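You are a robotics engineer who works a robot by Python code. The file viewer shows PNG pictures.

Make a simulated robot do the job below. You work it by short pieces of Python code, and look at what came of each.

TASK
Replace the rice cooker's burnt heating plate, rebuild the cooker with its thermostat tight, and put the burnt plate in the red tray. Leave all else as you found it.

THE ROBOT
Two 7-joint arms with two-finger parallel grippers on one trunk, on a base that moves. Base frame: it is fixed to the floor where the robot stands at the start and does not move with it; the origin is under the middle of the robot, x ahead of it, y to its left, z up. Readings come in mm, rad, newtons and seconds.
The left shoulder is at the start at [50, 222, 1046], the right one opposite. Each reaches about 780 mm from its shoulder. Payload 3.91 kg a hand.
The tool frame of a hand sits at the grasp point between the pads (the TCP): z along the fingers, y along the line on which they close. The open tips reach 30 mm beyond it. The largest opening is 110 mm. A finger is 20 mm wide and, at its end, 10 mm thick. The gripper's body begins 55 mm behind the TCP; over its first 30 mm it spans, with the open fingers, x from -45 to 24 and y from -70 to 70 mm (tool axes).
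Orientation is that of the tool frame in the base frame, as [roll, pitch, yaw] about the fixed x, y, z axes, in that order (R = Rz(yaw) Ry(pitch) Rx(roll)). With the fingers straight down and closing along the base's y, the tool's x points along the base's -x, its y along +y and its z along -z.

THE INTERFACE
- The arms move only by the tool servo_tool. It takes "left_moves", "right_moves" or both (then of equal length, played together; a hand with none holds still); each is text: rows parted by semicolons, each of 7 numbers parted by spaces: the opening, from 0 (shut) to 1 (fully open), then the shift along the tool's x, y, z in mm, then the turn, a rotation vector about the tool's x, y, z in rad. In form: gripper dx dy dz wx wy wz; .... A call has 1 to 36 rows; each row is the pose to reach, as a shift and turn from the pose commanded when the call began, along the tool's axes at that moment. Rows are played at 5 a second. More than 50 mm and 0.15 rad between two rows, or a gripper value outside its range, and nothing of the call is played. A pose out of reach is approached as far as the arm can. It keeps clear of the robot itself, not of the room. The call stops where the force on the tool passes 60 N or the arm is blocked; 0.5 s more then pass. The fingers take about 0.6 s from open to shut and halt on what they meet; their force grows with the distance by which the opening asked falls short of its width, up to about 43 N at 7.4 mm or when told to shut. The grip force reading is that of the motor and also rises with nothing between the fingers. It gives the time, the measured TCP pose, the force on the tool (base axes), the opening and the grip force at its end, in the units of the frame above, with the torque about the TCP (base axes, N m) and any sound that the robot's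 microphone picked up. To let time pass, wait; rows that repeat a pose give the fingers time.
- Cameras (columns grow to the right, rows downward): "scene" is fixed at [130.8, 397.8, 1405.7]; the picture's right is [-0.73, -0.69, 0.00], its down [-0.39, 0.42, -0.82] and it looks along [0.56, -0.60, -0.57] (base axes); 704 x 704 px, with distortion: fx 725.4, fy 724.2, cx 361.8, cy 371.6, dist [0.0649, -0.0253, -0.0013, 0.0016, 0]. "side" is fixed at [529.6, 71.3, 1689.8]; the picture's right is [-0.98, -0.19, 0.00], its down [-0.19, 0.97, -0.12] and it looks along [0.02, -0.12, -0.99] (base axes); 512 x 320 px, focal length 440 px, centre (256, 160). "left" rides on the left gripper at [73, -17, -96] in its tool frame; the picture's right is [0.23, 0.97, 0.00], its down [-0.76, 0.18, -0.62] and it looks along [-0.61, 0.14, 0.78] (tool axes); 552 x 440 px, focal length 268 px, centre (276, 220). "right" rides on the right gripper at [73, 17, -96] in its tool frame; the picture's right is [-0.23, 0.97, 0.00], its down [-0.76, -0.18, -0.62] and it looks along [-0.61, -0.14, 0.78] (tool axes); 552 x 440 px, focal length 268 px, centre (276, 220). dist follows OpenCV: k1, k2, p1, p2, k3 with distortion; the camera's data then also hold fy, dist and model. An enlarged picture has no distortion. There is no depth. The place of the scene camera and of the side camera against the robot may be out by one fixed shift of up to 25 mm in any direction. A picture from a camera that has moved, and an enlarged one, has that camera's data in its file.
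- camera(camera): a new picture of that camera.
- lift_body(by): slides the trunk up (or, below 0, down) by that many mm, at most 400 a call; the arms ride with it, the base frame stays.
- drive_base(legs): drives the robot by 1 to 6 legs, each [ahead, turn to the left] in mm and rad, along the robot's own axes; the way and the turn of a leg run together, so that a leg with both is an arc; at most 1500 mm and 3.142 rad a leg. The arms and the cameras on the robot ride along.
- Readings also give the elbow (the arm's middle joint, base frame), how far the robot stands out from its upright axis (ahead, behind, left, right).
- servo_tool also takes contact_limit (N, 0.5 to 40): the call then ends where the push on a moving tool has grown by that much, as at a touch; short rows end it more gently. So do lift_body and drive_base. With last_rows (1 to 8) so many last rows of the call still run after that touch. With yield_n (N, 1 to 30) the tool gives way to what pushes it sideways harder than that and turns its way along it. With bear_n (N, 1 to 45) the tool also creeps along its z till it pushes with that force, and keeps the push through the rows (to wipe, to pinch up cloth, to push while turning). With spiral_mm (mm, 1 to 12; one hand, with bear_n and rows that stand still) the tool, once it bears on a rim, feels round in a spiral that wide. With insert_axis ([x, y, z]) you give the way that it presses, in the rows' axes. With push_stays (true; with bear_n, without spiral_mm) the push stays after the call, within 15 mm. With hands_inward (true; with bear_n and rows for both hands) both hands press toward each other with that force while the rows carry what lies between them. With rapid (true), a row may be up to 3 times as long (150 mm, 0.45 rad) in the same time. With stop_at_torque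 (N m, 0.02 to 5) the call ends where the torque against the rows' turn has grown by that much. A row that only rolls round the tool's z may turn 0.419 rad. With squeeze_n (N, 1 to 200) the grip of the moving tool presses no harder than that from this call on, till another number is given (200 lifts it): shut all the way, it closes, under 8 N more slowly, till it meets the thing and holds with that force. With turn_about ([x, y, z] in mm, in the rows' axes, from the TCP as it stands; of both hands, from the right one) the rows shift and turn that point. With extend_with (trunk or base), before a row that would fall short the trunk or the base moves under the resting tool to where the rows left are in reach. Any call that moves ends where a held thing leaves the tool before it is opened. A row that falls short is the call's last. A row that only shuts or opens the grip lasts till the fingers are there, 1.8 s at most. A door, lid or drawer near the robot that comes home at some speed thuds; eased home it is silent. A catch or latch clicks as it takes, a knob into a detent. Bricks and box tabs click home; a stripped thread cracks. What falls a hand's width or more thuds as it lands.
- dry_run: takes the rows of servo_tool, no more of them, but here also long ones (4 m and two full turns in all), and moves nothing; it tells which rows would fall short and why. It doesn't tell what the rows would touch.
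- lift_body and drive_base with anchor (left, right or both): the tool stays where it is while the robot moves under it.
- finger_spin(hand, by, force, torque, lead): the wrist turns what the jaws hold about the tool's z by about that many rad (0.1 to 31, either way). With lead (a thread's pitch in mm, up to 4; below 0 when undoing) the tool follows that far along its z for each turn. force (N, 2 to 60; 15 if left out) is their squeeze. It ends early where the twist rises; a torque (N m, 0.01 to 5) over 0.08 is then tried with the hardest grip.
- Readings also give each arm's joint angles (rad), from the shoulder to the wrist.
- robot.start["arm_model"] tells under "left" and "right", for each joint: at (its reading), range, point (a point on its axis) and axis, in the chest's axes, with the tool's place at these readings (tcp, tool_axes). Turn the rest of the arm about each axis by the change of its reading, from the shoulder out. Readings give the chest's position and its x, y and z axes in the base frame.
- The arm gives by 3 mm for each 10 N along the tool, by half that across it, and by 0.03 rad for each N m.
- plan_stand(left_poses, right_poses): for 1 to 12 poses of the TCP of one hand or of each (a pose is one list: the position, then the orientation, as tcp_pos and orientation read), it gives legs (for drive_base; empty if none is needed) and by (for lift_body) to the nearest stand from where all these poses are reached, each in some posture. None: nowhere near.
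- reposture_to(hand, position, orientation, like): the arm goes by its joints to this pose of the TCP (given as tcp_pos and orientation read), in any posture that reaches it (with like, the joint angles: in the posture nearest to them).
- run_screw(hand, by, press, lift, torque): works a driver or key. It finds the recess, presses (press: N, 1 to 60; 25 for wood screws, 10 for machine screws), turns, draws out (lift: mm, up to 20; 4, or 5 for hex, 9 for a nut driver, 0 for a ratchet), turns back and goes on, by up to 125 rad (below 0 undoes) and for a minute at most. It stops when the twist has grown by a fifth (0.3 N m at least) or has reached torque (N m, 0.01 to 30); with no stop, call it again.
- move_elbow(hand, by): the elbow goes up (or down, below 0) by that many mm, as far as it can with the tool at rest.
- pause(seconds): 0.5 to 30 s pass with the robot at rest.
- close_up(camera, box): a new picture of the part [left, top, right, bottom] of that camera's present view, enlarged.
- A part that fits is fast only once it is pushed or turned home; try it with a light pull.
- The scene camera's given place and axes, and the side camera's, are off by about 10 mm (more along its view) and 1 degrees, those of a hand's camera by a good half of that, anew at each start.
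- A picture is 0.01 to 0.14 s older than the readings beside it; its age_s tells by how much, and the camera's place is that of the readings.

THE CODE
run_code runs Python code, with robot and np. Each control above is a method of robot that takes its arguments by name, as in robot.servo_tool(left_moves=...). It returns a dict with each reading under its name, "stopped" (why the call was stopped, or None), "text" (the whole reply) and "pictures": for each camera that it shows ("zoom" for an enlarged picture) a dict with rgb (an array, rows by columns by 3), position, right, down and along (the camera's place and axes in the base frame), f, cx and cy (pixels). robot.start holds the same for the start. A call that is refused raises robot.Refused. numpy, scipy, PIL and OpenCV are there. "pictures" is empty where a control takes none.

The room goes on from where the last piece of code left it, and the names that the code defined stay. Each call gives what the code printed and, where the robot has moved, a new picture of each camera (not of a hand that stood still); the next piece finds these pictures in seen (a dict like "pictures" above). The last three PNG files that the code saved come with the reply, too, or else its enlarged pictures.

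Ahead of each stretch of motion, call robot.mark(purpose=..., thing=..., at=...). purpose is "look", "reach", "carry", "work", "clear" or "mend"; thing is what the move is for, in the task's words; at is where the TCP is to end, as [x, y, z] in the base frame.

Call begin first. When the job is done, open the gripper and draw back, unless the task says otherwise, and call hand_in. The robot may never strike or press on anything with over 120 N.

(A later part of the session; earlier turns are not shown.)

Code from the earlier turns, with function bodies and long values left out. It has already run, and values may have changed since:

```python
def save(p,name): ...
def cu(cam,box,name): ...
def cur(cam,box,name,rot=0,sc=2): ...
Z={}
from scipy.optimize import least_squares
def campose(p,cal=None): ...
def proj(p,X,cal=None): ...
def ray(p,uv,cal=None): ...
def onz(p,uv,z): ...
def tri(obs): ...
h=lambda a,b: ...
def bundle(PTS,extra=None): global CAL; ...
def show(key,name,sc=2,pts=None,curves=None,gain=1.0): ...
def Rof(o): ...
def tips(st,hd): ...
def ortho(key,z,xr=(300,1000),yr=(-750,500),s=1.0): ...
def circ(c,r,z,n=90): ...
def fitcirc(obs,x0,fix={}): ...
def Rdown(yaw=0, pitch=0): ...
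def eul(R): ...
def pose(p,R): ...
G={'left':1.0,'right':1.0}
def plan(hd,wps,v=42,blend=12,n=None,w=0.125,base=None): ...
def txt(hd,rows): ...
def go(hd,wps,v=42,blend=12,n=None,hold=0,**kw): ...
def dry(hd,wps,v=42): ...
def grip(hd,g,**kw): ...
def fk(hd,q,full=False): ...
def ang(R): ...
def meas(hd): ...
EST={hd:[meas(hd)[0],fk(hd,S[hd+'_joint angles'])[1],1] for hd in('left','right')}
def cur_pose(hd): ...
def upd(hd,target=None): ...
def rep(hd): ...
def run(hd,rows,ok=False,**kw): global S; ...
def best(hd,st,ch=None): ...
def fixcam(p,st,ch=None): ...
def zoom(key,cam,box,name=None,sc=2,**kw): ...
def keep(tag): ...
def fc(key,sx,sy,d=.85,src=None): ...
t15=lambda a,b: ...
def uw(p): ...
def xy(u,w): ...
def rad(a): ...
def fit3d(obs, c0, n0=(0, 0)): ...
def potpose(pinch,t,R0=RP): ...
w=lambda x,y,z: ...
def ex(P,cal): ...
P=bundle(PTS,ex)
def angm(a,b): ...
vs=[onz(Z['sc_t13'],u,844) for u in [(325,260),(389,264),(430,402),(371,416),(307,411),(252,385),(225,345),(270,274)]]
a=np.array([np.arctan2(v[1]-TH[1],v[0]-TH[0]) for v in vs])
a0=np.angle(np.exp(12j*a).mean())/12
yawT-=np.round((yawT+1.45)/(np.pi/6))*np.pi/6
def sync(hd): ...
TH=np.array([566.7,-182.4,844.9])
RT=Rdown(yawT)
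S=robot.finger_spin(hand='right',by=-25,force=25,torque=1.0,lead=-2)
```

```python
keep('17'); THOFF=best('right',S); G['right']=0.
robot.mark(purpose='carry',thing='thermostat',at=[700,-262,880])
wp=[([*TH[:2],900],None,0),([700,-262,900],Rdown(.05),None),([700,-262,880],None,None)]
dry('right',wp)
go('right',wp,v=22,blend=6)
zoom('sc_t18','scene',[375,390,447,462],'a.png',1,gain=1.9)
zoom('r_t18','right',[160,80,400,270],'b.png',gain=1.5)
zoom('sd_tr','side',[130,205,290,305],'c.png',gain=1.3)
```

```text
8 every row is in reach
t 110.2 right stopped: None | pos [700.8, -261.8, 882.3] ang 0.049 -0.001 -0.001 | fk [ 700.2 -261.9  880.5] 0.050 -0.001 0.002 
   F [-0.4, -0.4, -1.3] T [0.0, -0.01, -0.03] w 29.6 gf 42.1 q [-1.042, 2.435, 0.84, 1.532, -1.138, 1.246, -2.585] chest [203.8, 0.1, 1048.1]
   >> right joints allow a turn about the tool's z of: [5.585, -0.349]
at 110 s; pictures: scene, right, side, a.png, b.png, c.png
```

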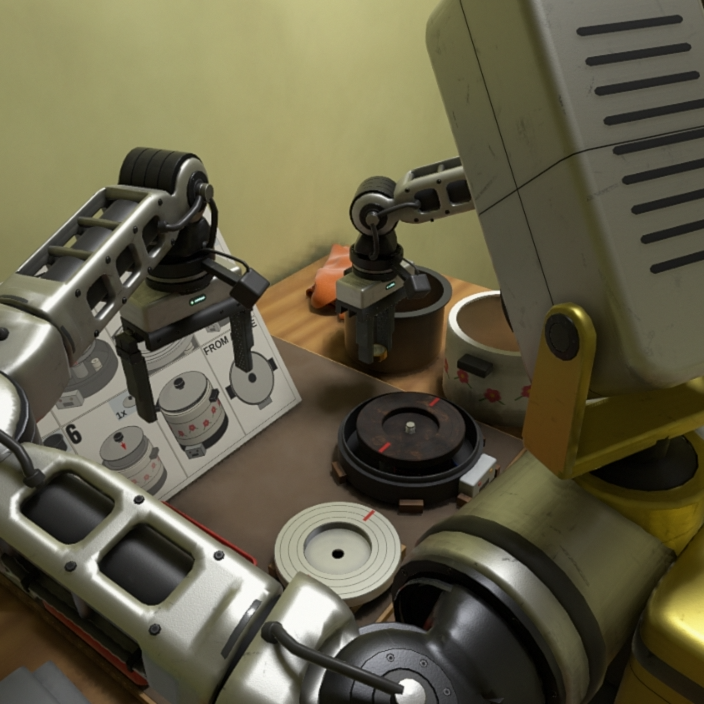

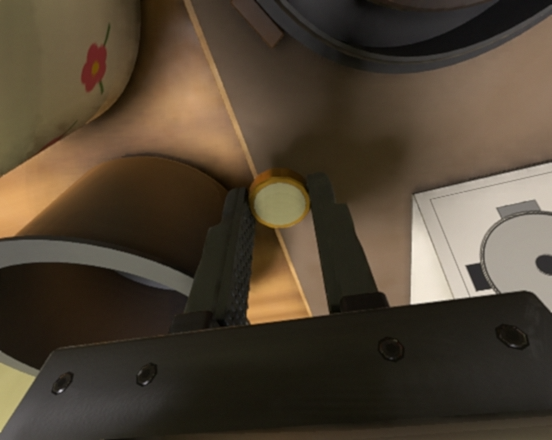

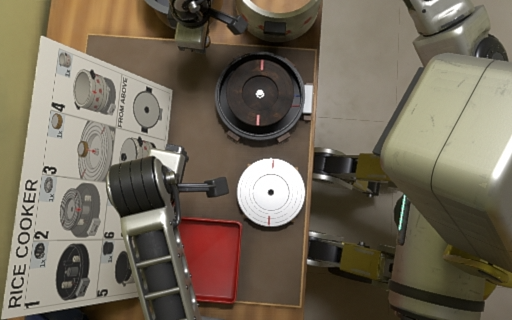

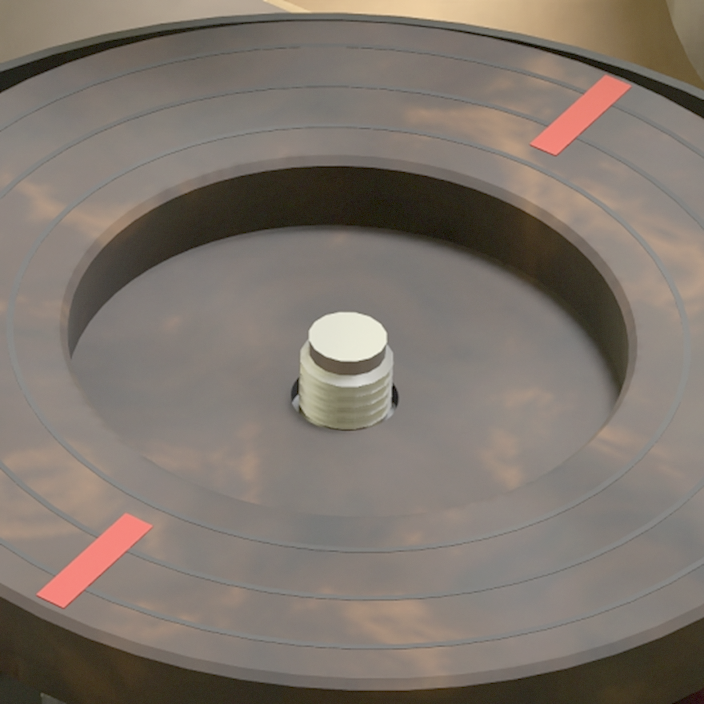

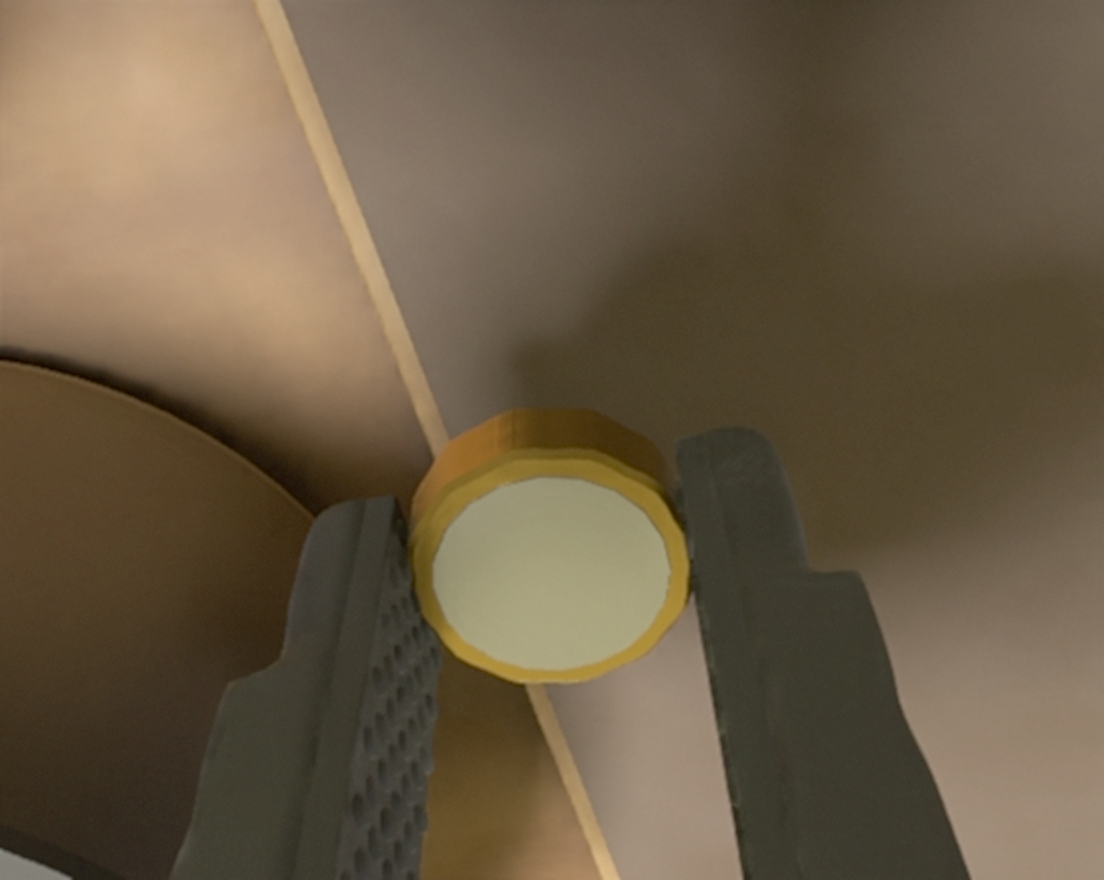

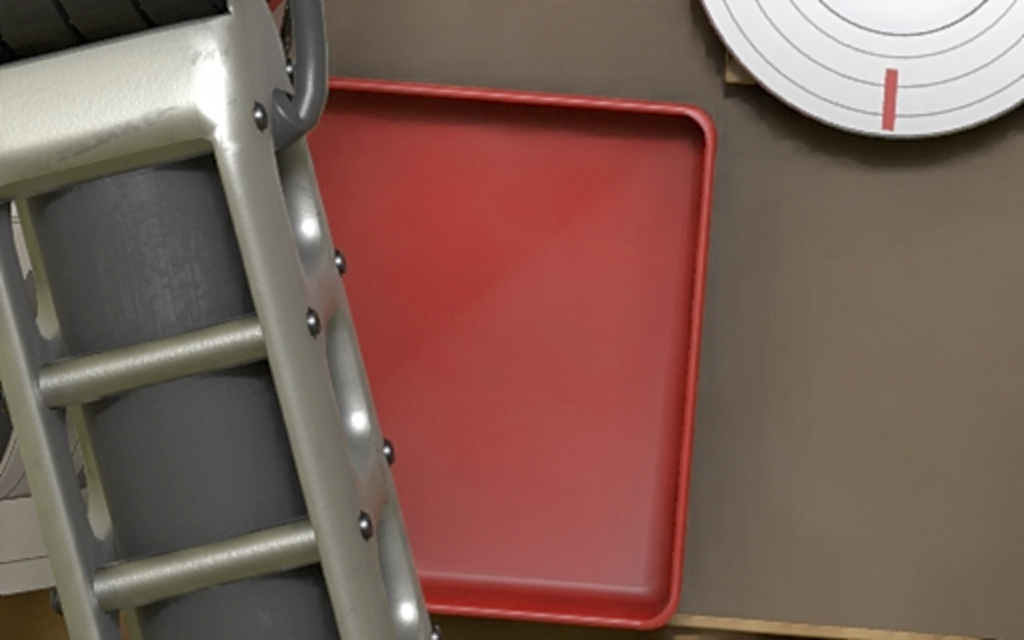

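```python
keep('18')
print('tray corners',[tri([('sd_plate',h(*a)),(k,b)]) for a,k,b in [((228,290),'left1',(307.5,154.5)),((198,588),'left1',(442,164)),((515,311),'left0',(279.5,179.5)),((228,290),'left0',(268.5,269))]])
YP=.121; V=np.array([-np.sin(YP),np.cos(YP)]); RL=Rdown(YP)
CB=np.array([566.9,-182.5]); gb=CB+51.3*V
sync('left')
robot.mark(purpose='reach',thing='burnt heating plate',at=[float(gb[0]),float(gb[1]),866])
wp=[([gb[0]+8,gb[1]+14,930],RL,.44),([*gb,905],None,.42),([*gb,884],None,None)]
dry('left',wp)
go('left',wp,v=36,blend=10)
zoom('l_b19','left',[0,0,440,330],'a.png',curves=[circ(CB,68,844.5),circ(CB,36,844.5),circ(CB,5,844.5)],pts=[P[k] for k in('bAi','bAo','bBi','bBo')],gain=1.5)
```

```text
tray corners [(array([705. ,  95.7, 827.8]), [0.9, 0.9]), (array([687. , 249.4, 817.5]), [1.2, 1.2]), (array([556.1,  78.1, 797.6]), [0.5, 0.5]), (array([707.5,  96.9, 812.8]), [0.1, 0.1])]
9 every row is in reach
t 112.7 left stopped: None | pos [560.3, -131.7, 884.7] ang 0.122 0.001 0.001 | fk [ 561.  -131.4  883. ] 0.123 -0.001 0.003 
   F [-0.1, -0.1, -0.2] T [-0.04, -0.01, 0.03] w 47.4 gf 0.1 q [1.684, -0.155, -1.599, 1.422, -1.454, 1.545, -1.445] chest [203.7, 0.1, 1048.1]
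   >> left joints allow a turn about the tool's z of: [1.571, -4.538]
at 113 s; pictures: scene, left, side, a.png
```

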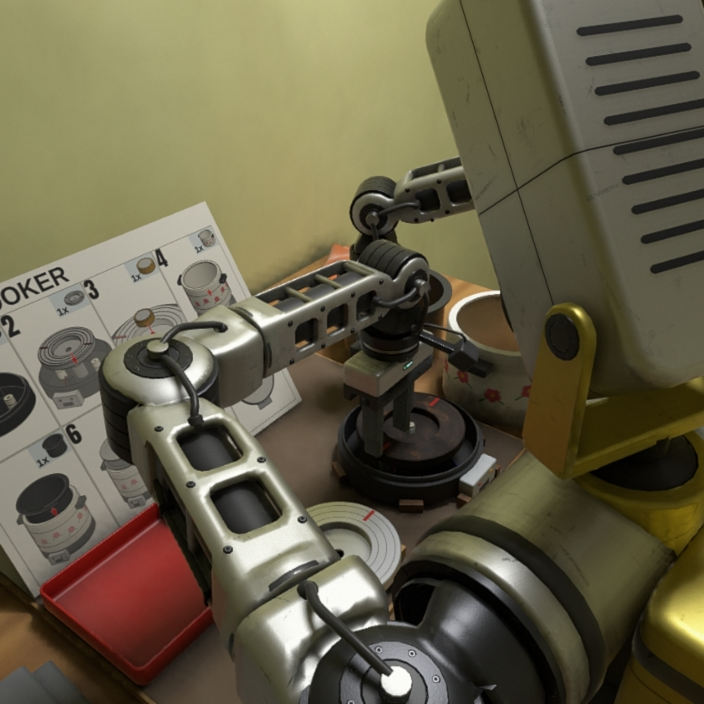

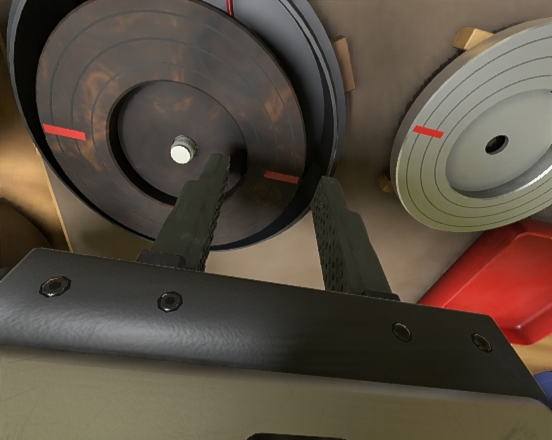

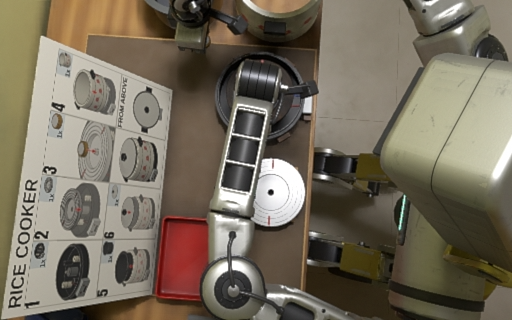

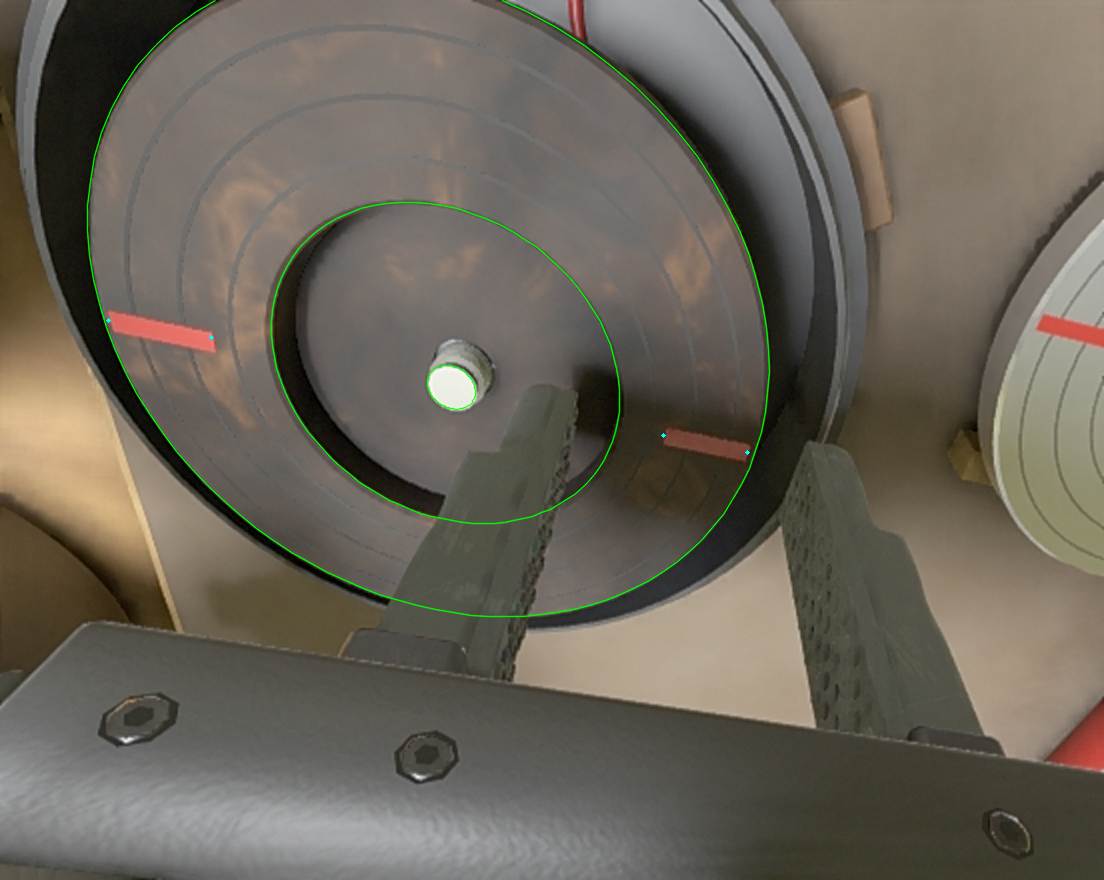

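```python
keep('19')
zoom('sc_tr19','scene',[30,490,240,700])
gb=gb+[.5,.3]
pg=np.array([*gb,865.7])
go('left',[(pg,RL,.4)],v=6,contact_limit=6,ok=True)
zoom('l_b20','left',[0,0,440,330]); 
grip('left',0)
BG=best('left',S); SBG=S
zoom('l_b21','left',[0,0,440,330],'a.png',curves=[circ(CB,68,844.5),circ(CB,36,844.5),circ(CB,5,844.5)],gain=1.5)
robot.mark(purpose='carry',thing='burnt heating plate',at=[580,196,850])
p,R=cur_pose('left')
go('left',[(p+[0,0,7],R,None)],v=1.5,contact_limit=12,ok=True,hold=2)
zoom('l_b22','left',[0,0,440,330],'b.png',curves=[circ(CB,68,851.5),circ(CB,36,851.5),circ(CB,5,844.5)],gain=1.5)
zoom('sc_b22','scene',[325,365,505,525],'c.png',1.5,curves=[circ(CB,68,851.5)],gain=1.7)
```

```text
t 114.3 left stopped: None | pos [561.0, -130.5, 866.8] ang 0.122 0.001 0.001 | fk [ 560.9 -131.1  864.6] 0.120 0.000 0.002 
   F [-0.5, -1.1, 0.0] T [0.03, 0.01, 0.0] w 44.0 gf 0.1 q [1.653, -0.154, -1.628, 1.428, -1.48, 1.515, -1.445] chest [203.8, 0.1, 1048.1]
   >> left joints allow a turn about the tool's z of: [1.571, -4.538]
t 115.1 left stopped: None | pos [561.0, -130.5, 866.7] ang 0.120 0.000 0.002 | fk [ 560.9 -131.4  864.6] 0.120 0.000 -0.000 
   F [0.9, -0.3, 0.2] T [0.16, 0.08, 0.03] w 32.6 gf 42.9 q [1.653, -0.154, -1.628, 1.428, -1.48, 1.513, -1.445] chest [203.7, 0.1, 1048.1]
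   >> left_mean force: [-0.02, 0.27, 0.2]
   >> right_mean force: [-0.08, -0.3, -0.59]
   >> left joints allow a turn about the tool's z of: [1.571, -4.538]
t 117.1 left stopped: None | pos [560.6, -131.2, 871.2] ang 0.122 0.001 0.010 | fk [ 560.7 -131.7  869.8] 0.119 0.001 0.007 
   F [-0.6, 1.0, -3.7] T [0.22, -0.05, -0.03] w 32.6 gf 43.7 q [1.663, -0.159, -1.621, 1.421, -1.47, 1.527, -1.447] chest [203.9, 0.0, 1048.1]
   >> left_mean force: [-0.06, 0.15, -4.03]
   >> right_mean force: [0.12, -0.28, -0.48]
   >> left joints allow a turn about the tool's z of: [1.571, -4.538]
at 117 s; pictures: scene, left, side, a.png, b.png, c.png
```

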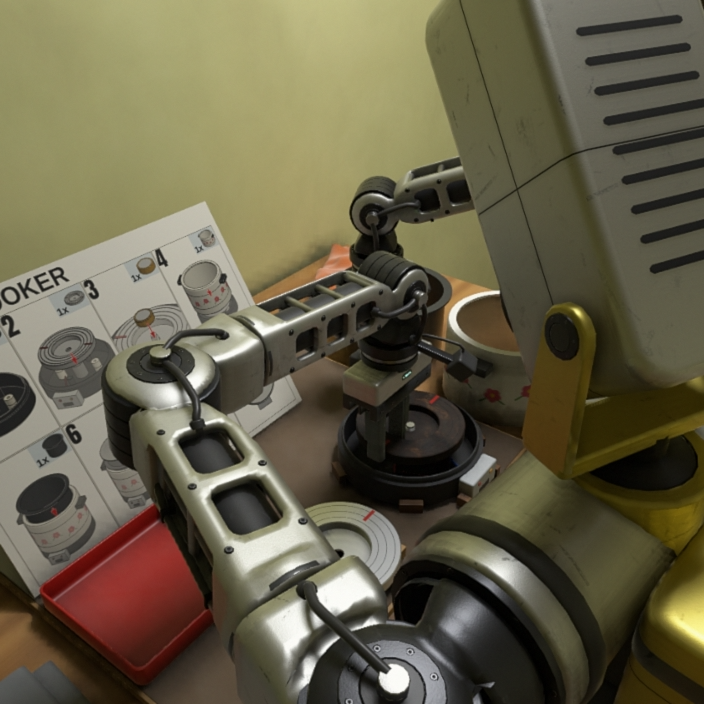

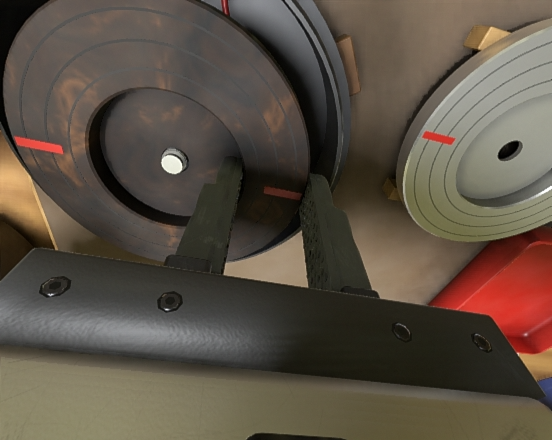

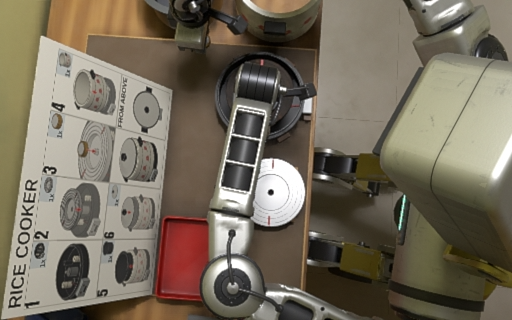

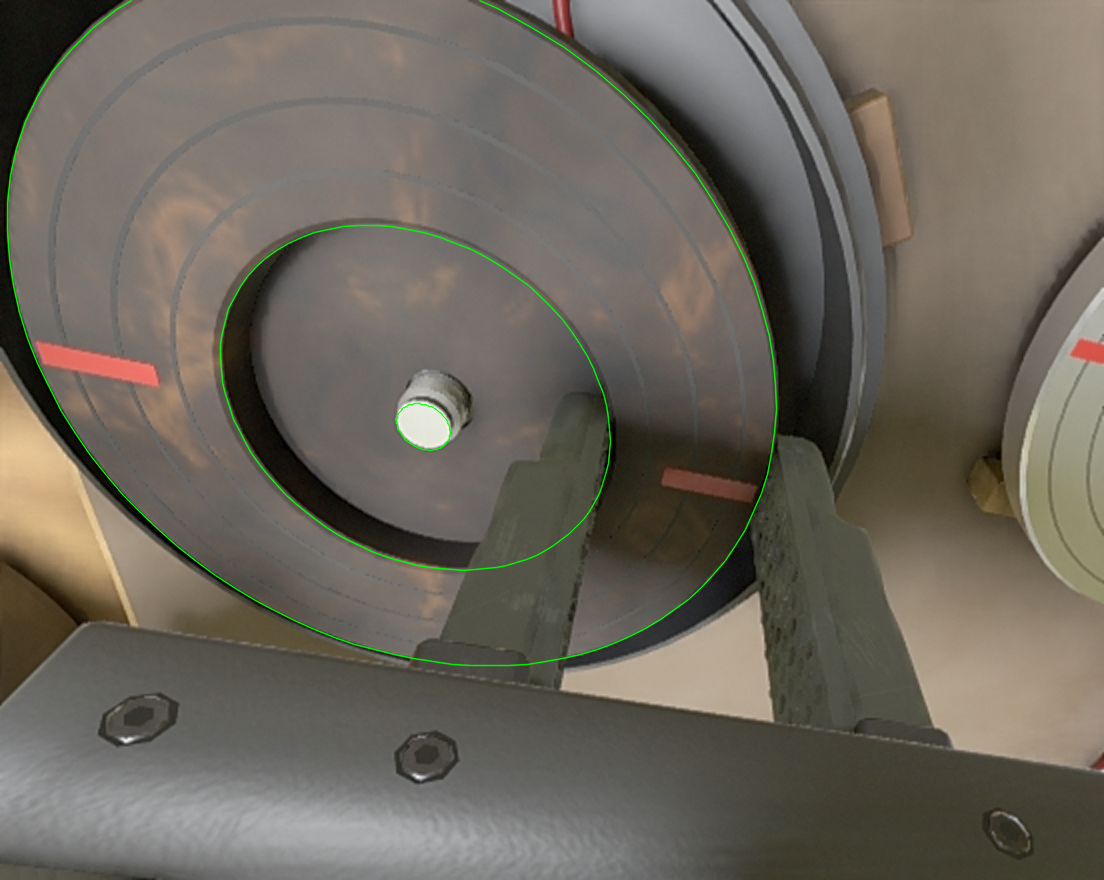

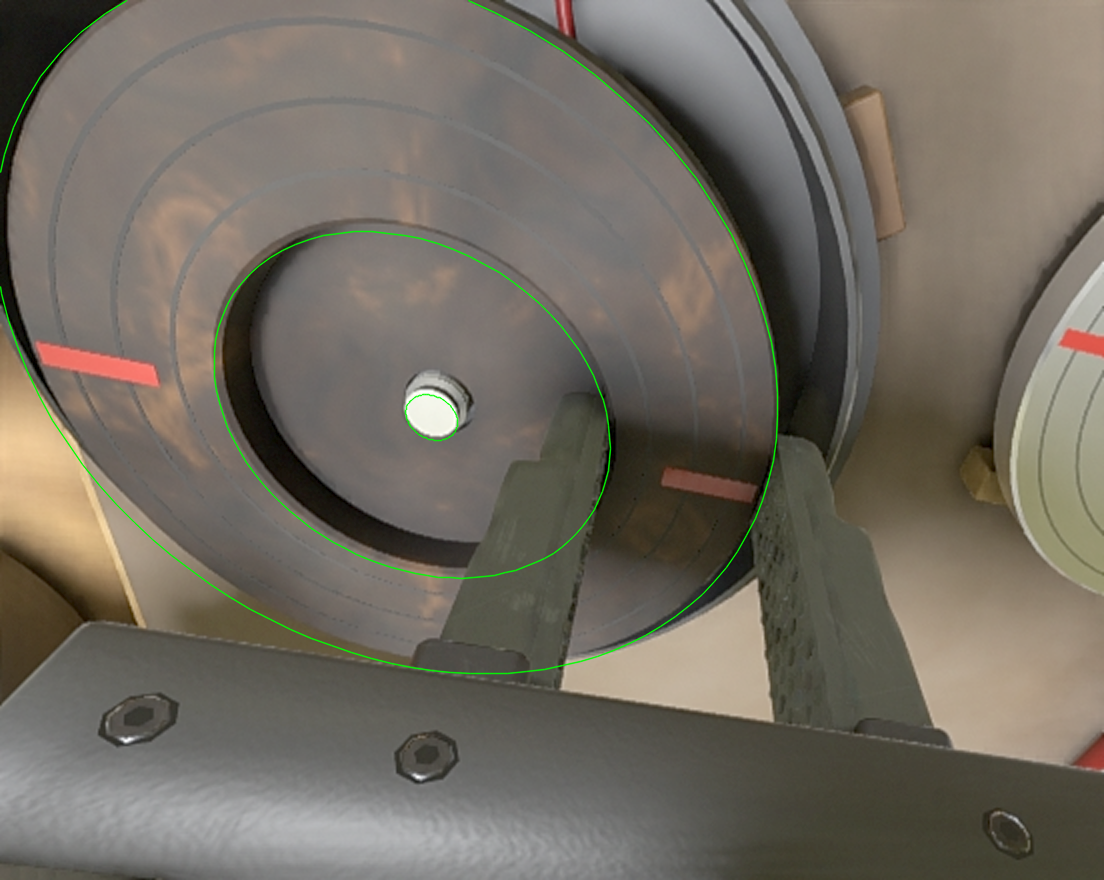

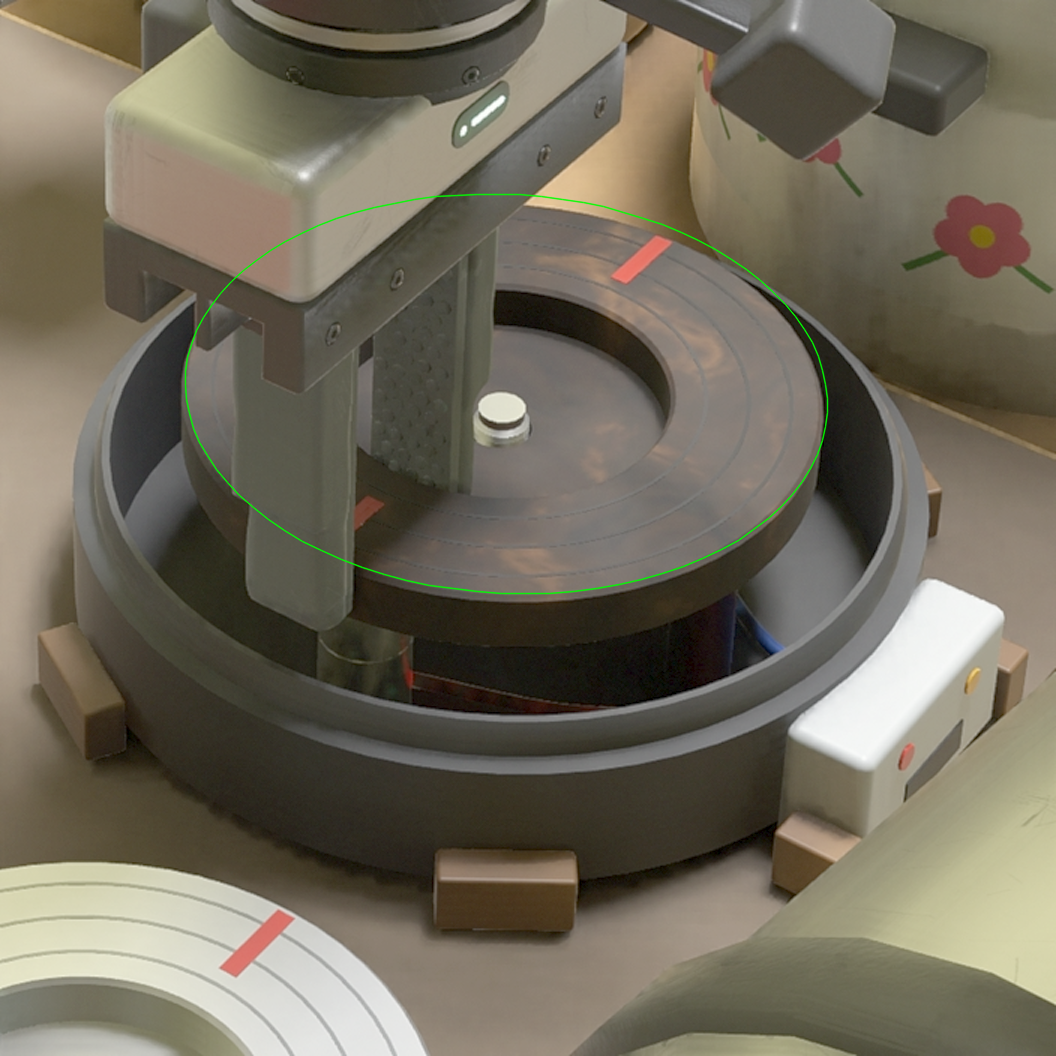

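```python
p,R=cur_pose('left')
go('left',[(p+[0,0,32],R,None)],v=5,contact_limit=12)
zoom('sc_b23','scene',[325,365,505,525],'b.png',1.5,gain=2.0)
show('sc_tr19','a.png',1.5,gain=1.4)
```

```text
t 119.2 left stopped: None | pos [563.3, -131.0, 904.9] ang 0.121 0.004 0.001 | fk [ 562.2 -131.1  903.3] 0.122 0.002 0.003 
   F [-0.2, -0.1, -4.2] T [0.2, 0.01, 0.01] w 32.6 gf 42.8 q [1.716, -0.155, -1.566, 1.407, -1.424, 1.58, -1.457] chest [204.0, 0.0, 1048.1]
   >> left joints allow a turn about the tool's z of: [1.396, -4.712]
at 119 s; pictures: scene, left, side, b.png, a.png
```

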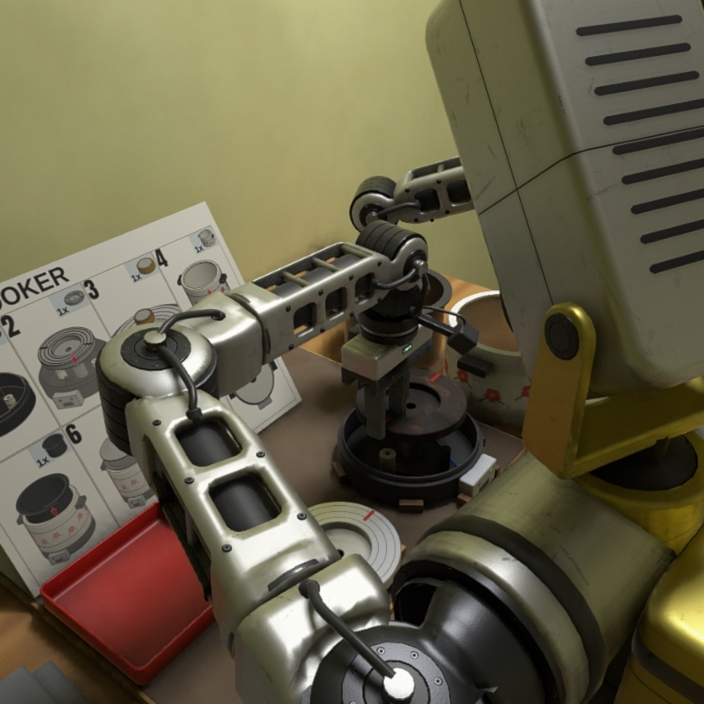

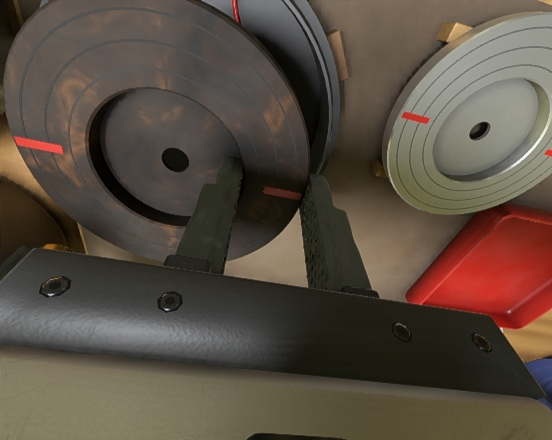

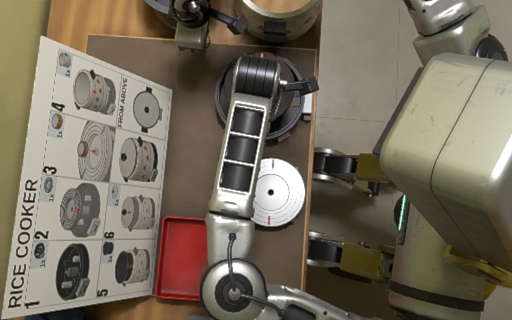

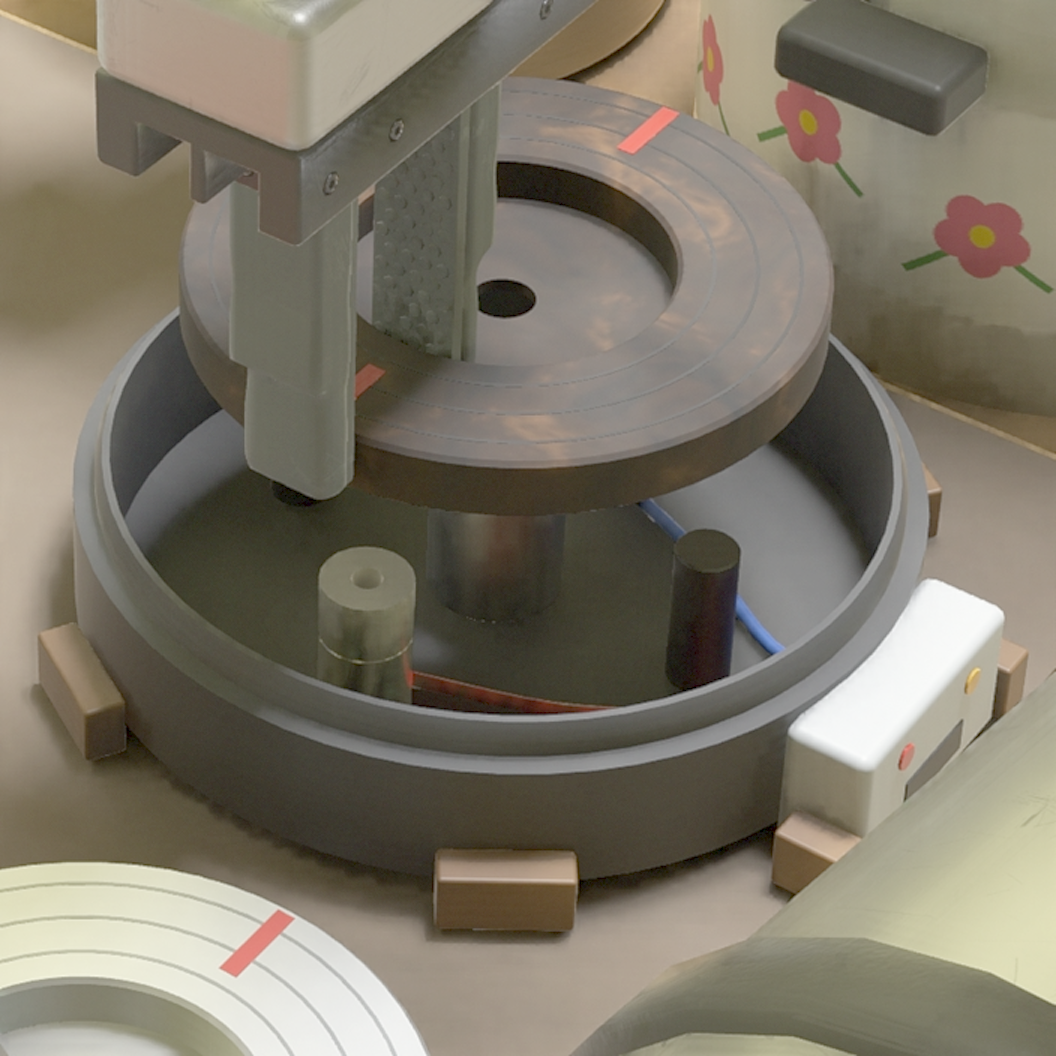

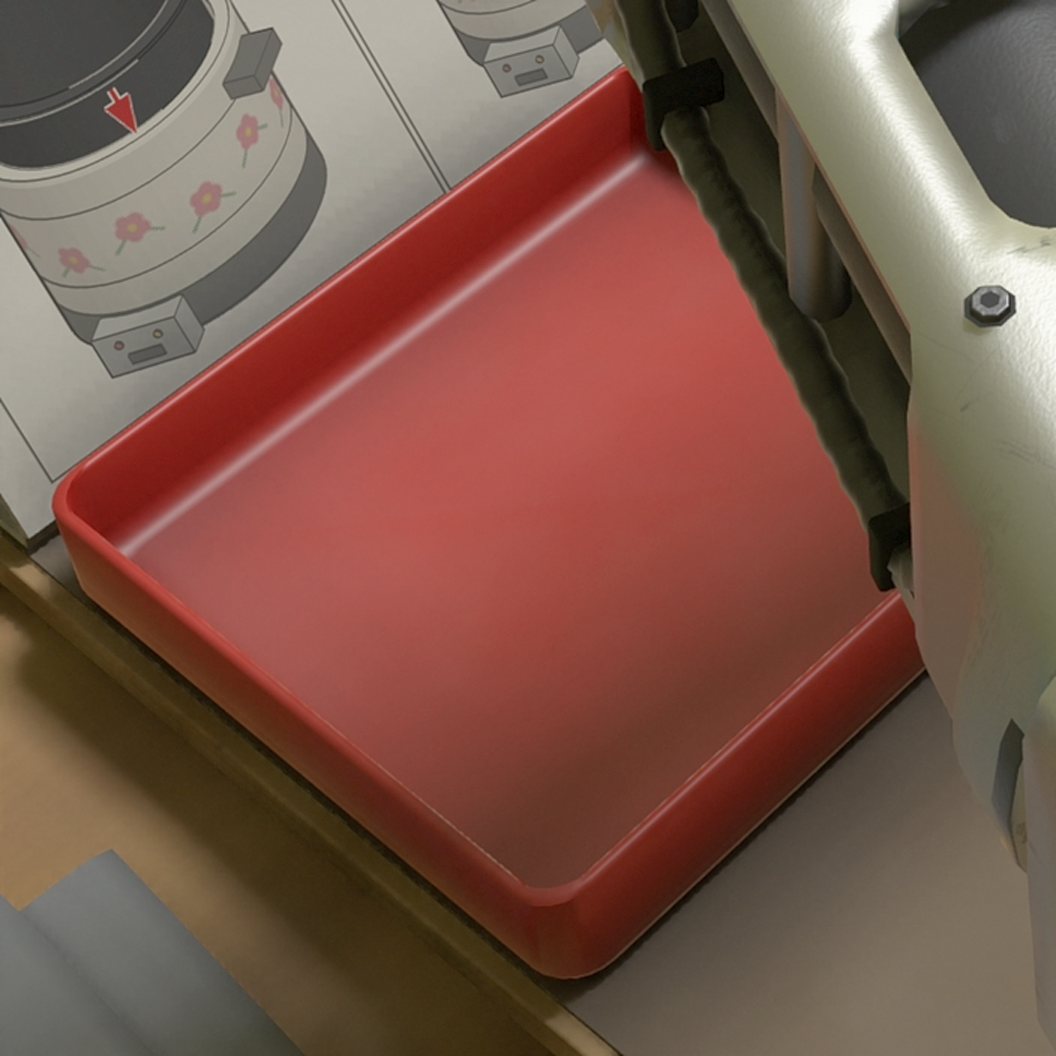

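```python
E=[('sd_plate',h(250,287),3),('sd_plate',h(490,304),3),('sd_plate',h(519,340),2),('sd_plate',h(499,580),2),('sd_plate',h(460,614),1),('sd_plate',h(230,597),1),('sd_plate',h(194,570),0),('sd_plate',h(218,310),0),
('sd_tr',h(340,78),3),('sd_tr',h(680,103),3),('sd_tr',h(716,160),2),('sd_tr',h(682,590),2),('sd_tr',h(440,615),1),('sd_tr',h(640,630),1),
('sc_tr19',t15(100,448),0),('sc_tr19',t15(600,79),0),('sc_tr19',t15(80,541),1),('sc_tr19',t15(500,887),1),('sc_tr19',t15(600,884),2),('sc_tr19',t15(900,610),2),('left1',(309,130),3),('left1',(329,10),3),('left1',(330,158),0),('left1',(425,167),0)]
def f(x): return [(onz(Z[k],u,x[2])[:2]-x[:2])@rad(x[3]+s*np.pi/2)-x[4] for k,u,s in E]
s=least_squares(f,[625,165,815,.12,80],x_scale=[1,1,1,.01,1]); print(s.x,s.x[3],np.round(s.fun,1)); TR=s.x
yt=YP+np.pi/4; Vt=np.array([-np.sin(yt),np.cos(yt)]); gt=TR[:2]+51.3*Vt; print(gt)
wp=[([*(gb+(gt-gb)*.9),900],Rdown(yt),None),([*gt,897],None,None),([*gt,870],None,None)]
dry('left',wp+[([*gt,835],None,None)])
```

```text
[622.  163.6 818.1   0.1  79.6] 0.12346772904590536 [-0.6 -0.4  0.4 -0.7  0.2  0.3 -0.6  0.1 -0.6 -0.7  0.3 -0.2  0.3  0.2 -0.  -0.1 -0.5 -0.  -0.4  0.2  0.3  2.3  0.6 -0.4]
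[581.7 195.2]
12 every row is in reach
at 119 s; pictures: scene, side
```

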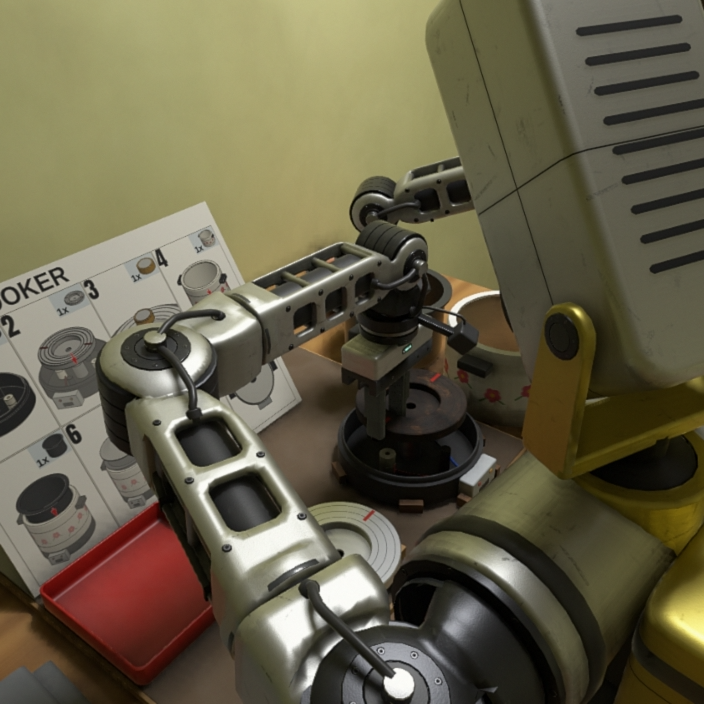

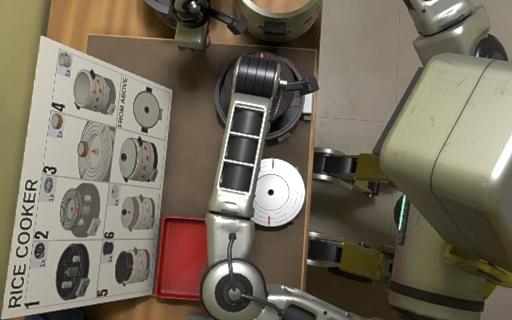

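```python
robot.mark(purpose='carry',thing='burnt heating plate',at=[float(gt[0]),float(gt[1]),840])
wp[-1]=([*gt,861],None,None)
go('left',wp,v=30,blend=8)
def sq(c,hs,z,yaw): return [[*(c+hs*np.sqrt(2)*rad(yaw+np.pi/4+i*np.pi/2)),z] for i in range(5)]
zoom('l_t24','left',[0,0,552,440],'a.png',curves=[sq(TR[:2],79.6,818,TR[3]),circ(TR[:2],68,840)],gain=1.4)
zoom('sc_b24','scene',[325,365,505,525],'b.png',1.5,gain=1.7)
zoom('sd_b24','side',[190,48,340,144],'c.png',2,gain=1.2)
```

```text
t 122.6 left stopped: None | pos [581.6, 196.1, 859.8] ang 0.907 0.004 -0.007 | fk [581.5 194.6 859.5] 0.906 0.004 -0.007 
   F [-0.2, -0.1, -3.0] T [0.13, 0.19, -0.03] w 32.6 gf 43.4 q [1.672, 0.935, -1.679, 2.082, -1.525, 1.513, -1.093] chest [202.7, 0.3, 1046.6]
   >> left joints allow a turn about the tool's z of: [1.92, -4.014]
at 123 s; pictures: scene, left, side, a.png, b.png, c.png
```

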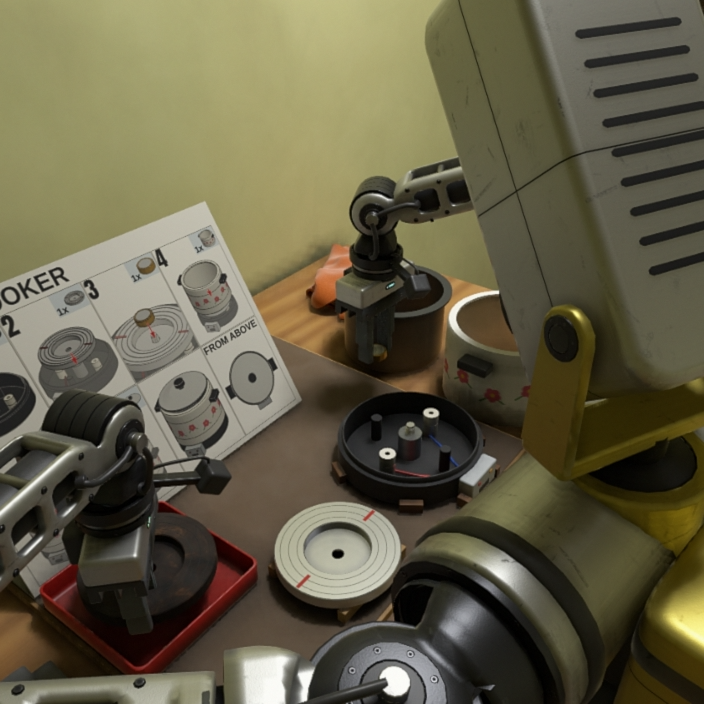

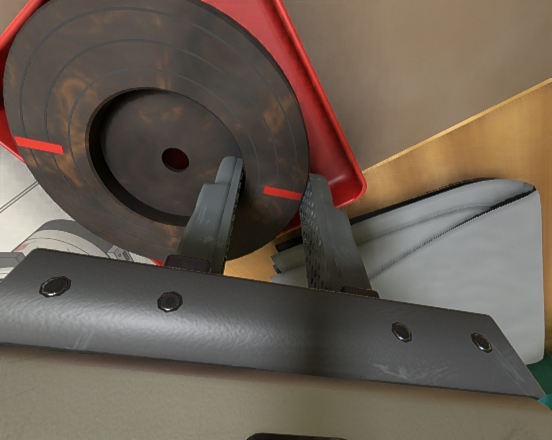

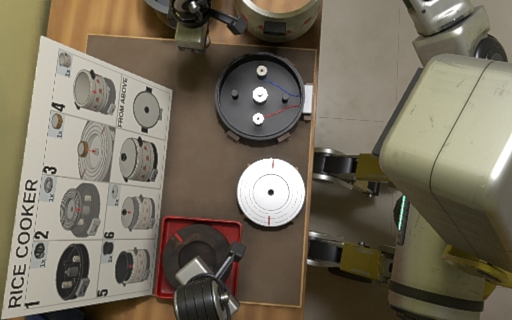

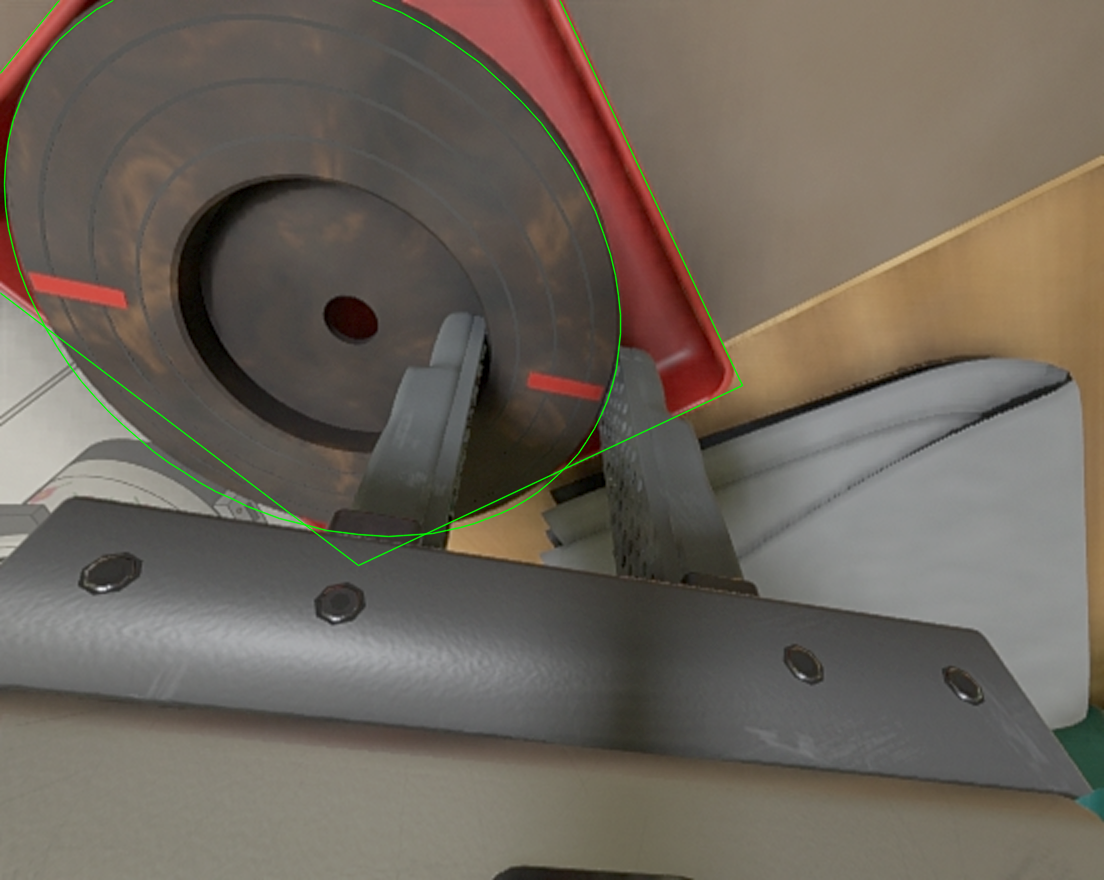

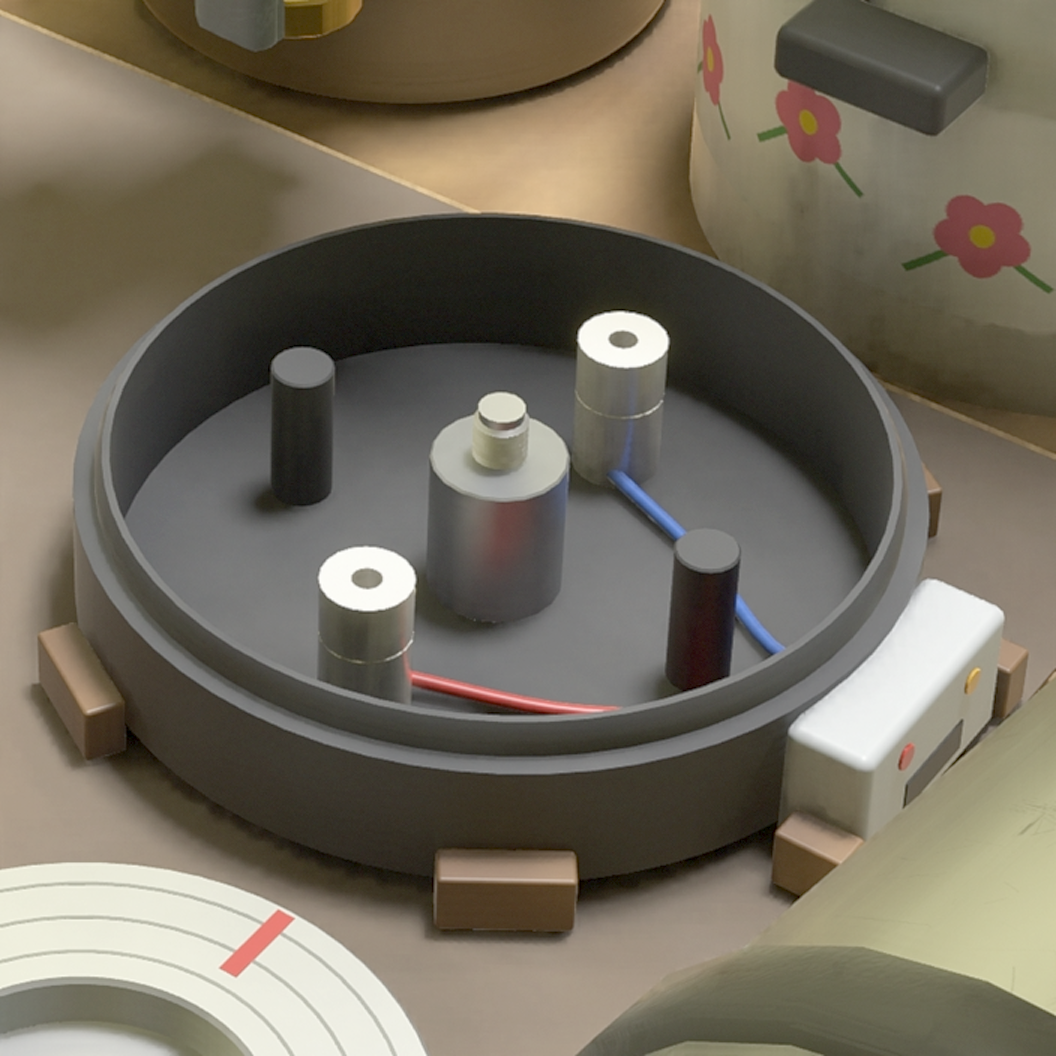

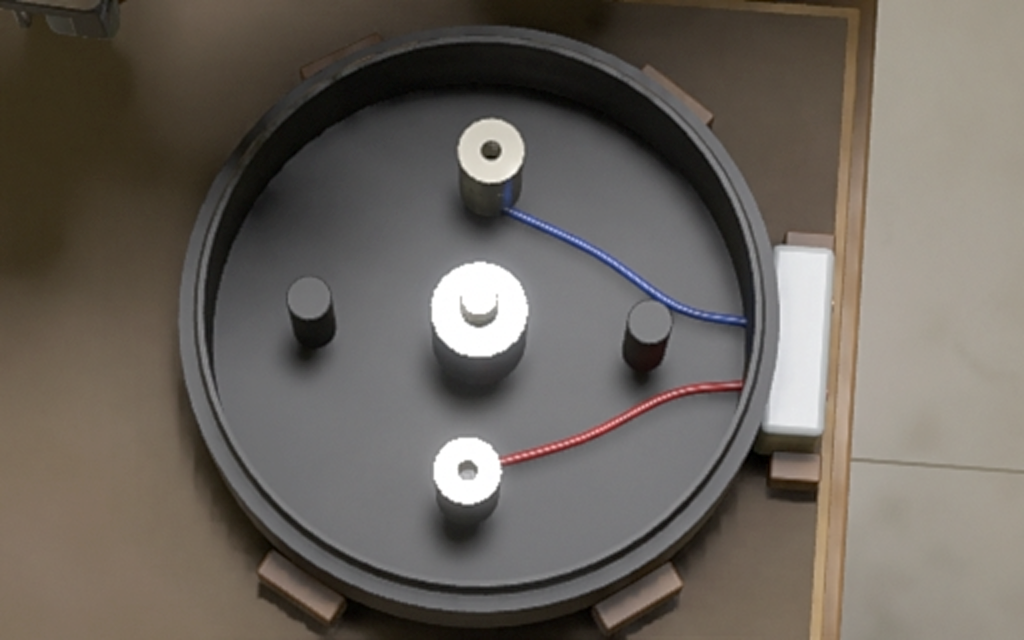

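```python
keep('24')
PTS2={'sA':[('sc_b24',t15(623,339)),('sd_b24',h(491,150))],'sB':[('sc_b24',t15(367,578)),('sd_b24',h(467.5,470))],'stud':[('sc_b24',t15(502,407.5)),('sd_b24',h(479,300))]}
for k,o in PTS2.items(): P[k]=tri(o)[0]; print(k,*tri(o))
print('socket yaw',angm(P['sA'],P['sB']),(P['sA']+P['sB'])/2)
go('left',[([gt[0]+.5,gt[1],822],Rdown(yt),None)],v=3.5,contact_limit=4,ok=True)
zoom('sc_tr25','scene',[30,480,270,700],'a.png',1.5,gain=1.5)
```

```text
sA [ 573.6 -232.4  831. ] [0.0, 0.0]
sB [ 561.3 -132.7  831.2] [0.0, 0.0]
stud [ 567.1 -181.8  844.5] [0.3, 0.3]
socket yaw 0.12254935795482802 [ 567.4 -182.6  831.1]
t 124.8 left stopped: stopped in row 8 (left hand): the force on the tool changed by as much as was asked; the commanded pose now lies on the row's line, as far along as the tool got | pos [583.2, 195.0, 842.7] ang 0.906 -0.006 -0.005 | fk [581.9 195.  842. ] 0.906 -0.005 -0.004 
   F [0.1, -0.2, -4.0] T [0.13, 0.16, 0.01] w 32.6 gf 43.2 q [1.635, 0.935, -1.698, 2.086, -1.578, 1.48, -1.087] chest [202.6, 0.3, 1046.6]
   >> left joints allow a turn about the tool's z of: [1.92, -4.014]
   >> stopped in row 8 (left hand): the force on the tool changed by as much as was asked; the commanded pose now lies on the row's line, as far along as the tool got
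at 125 s; pictures: scene, left, side, a.png
```

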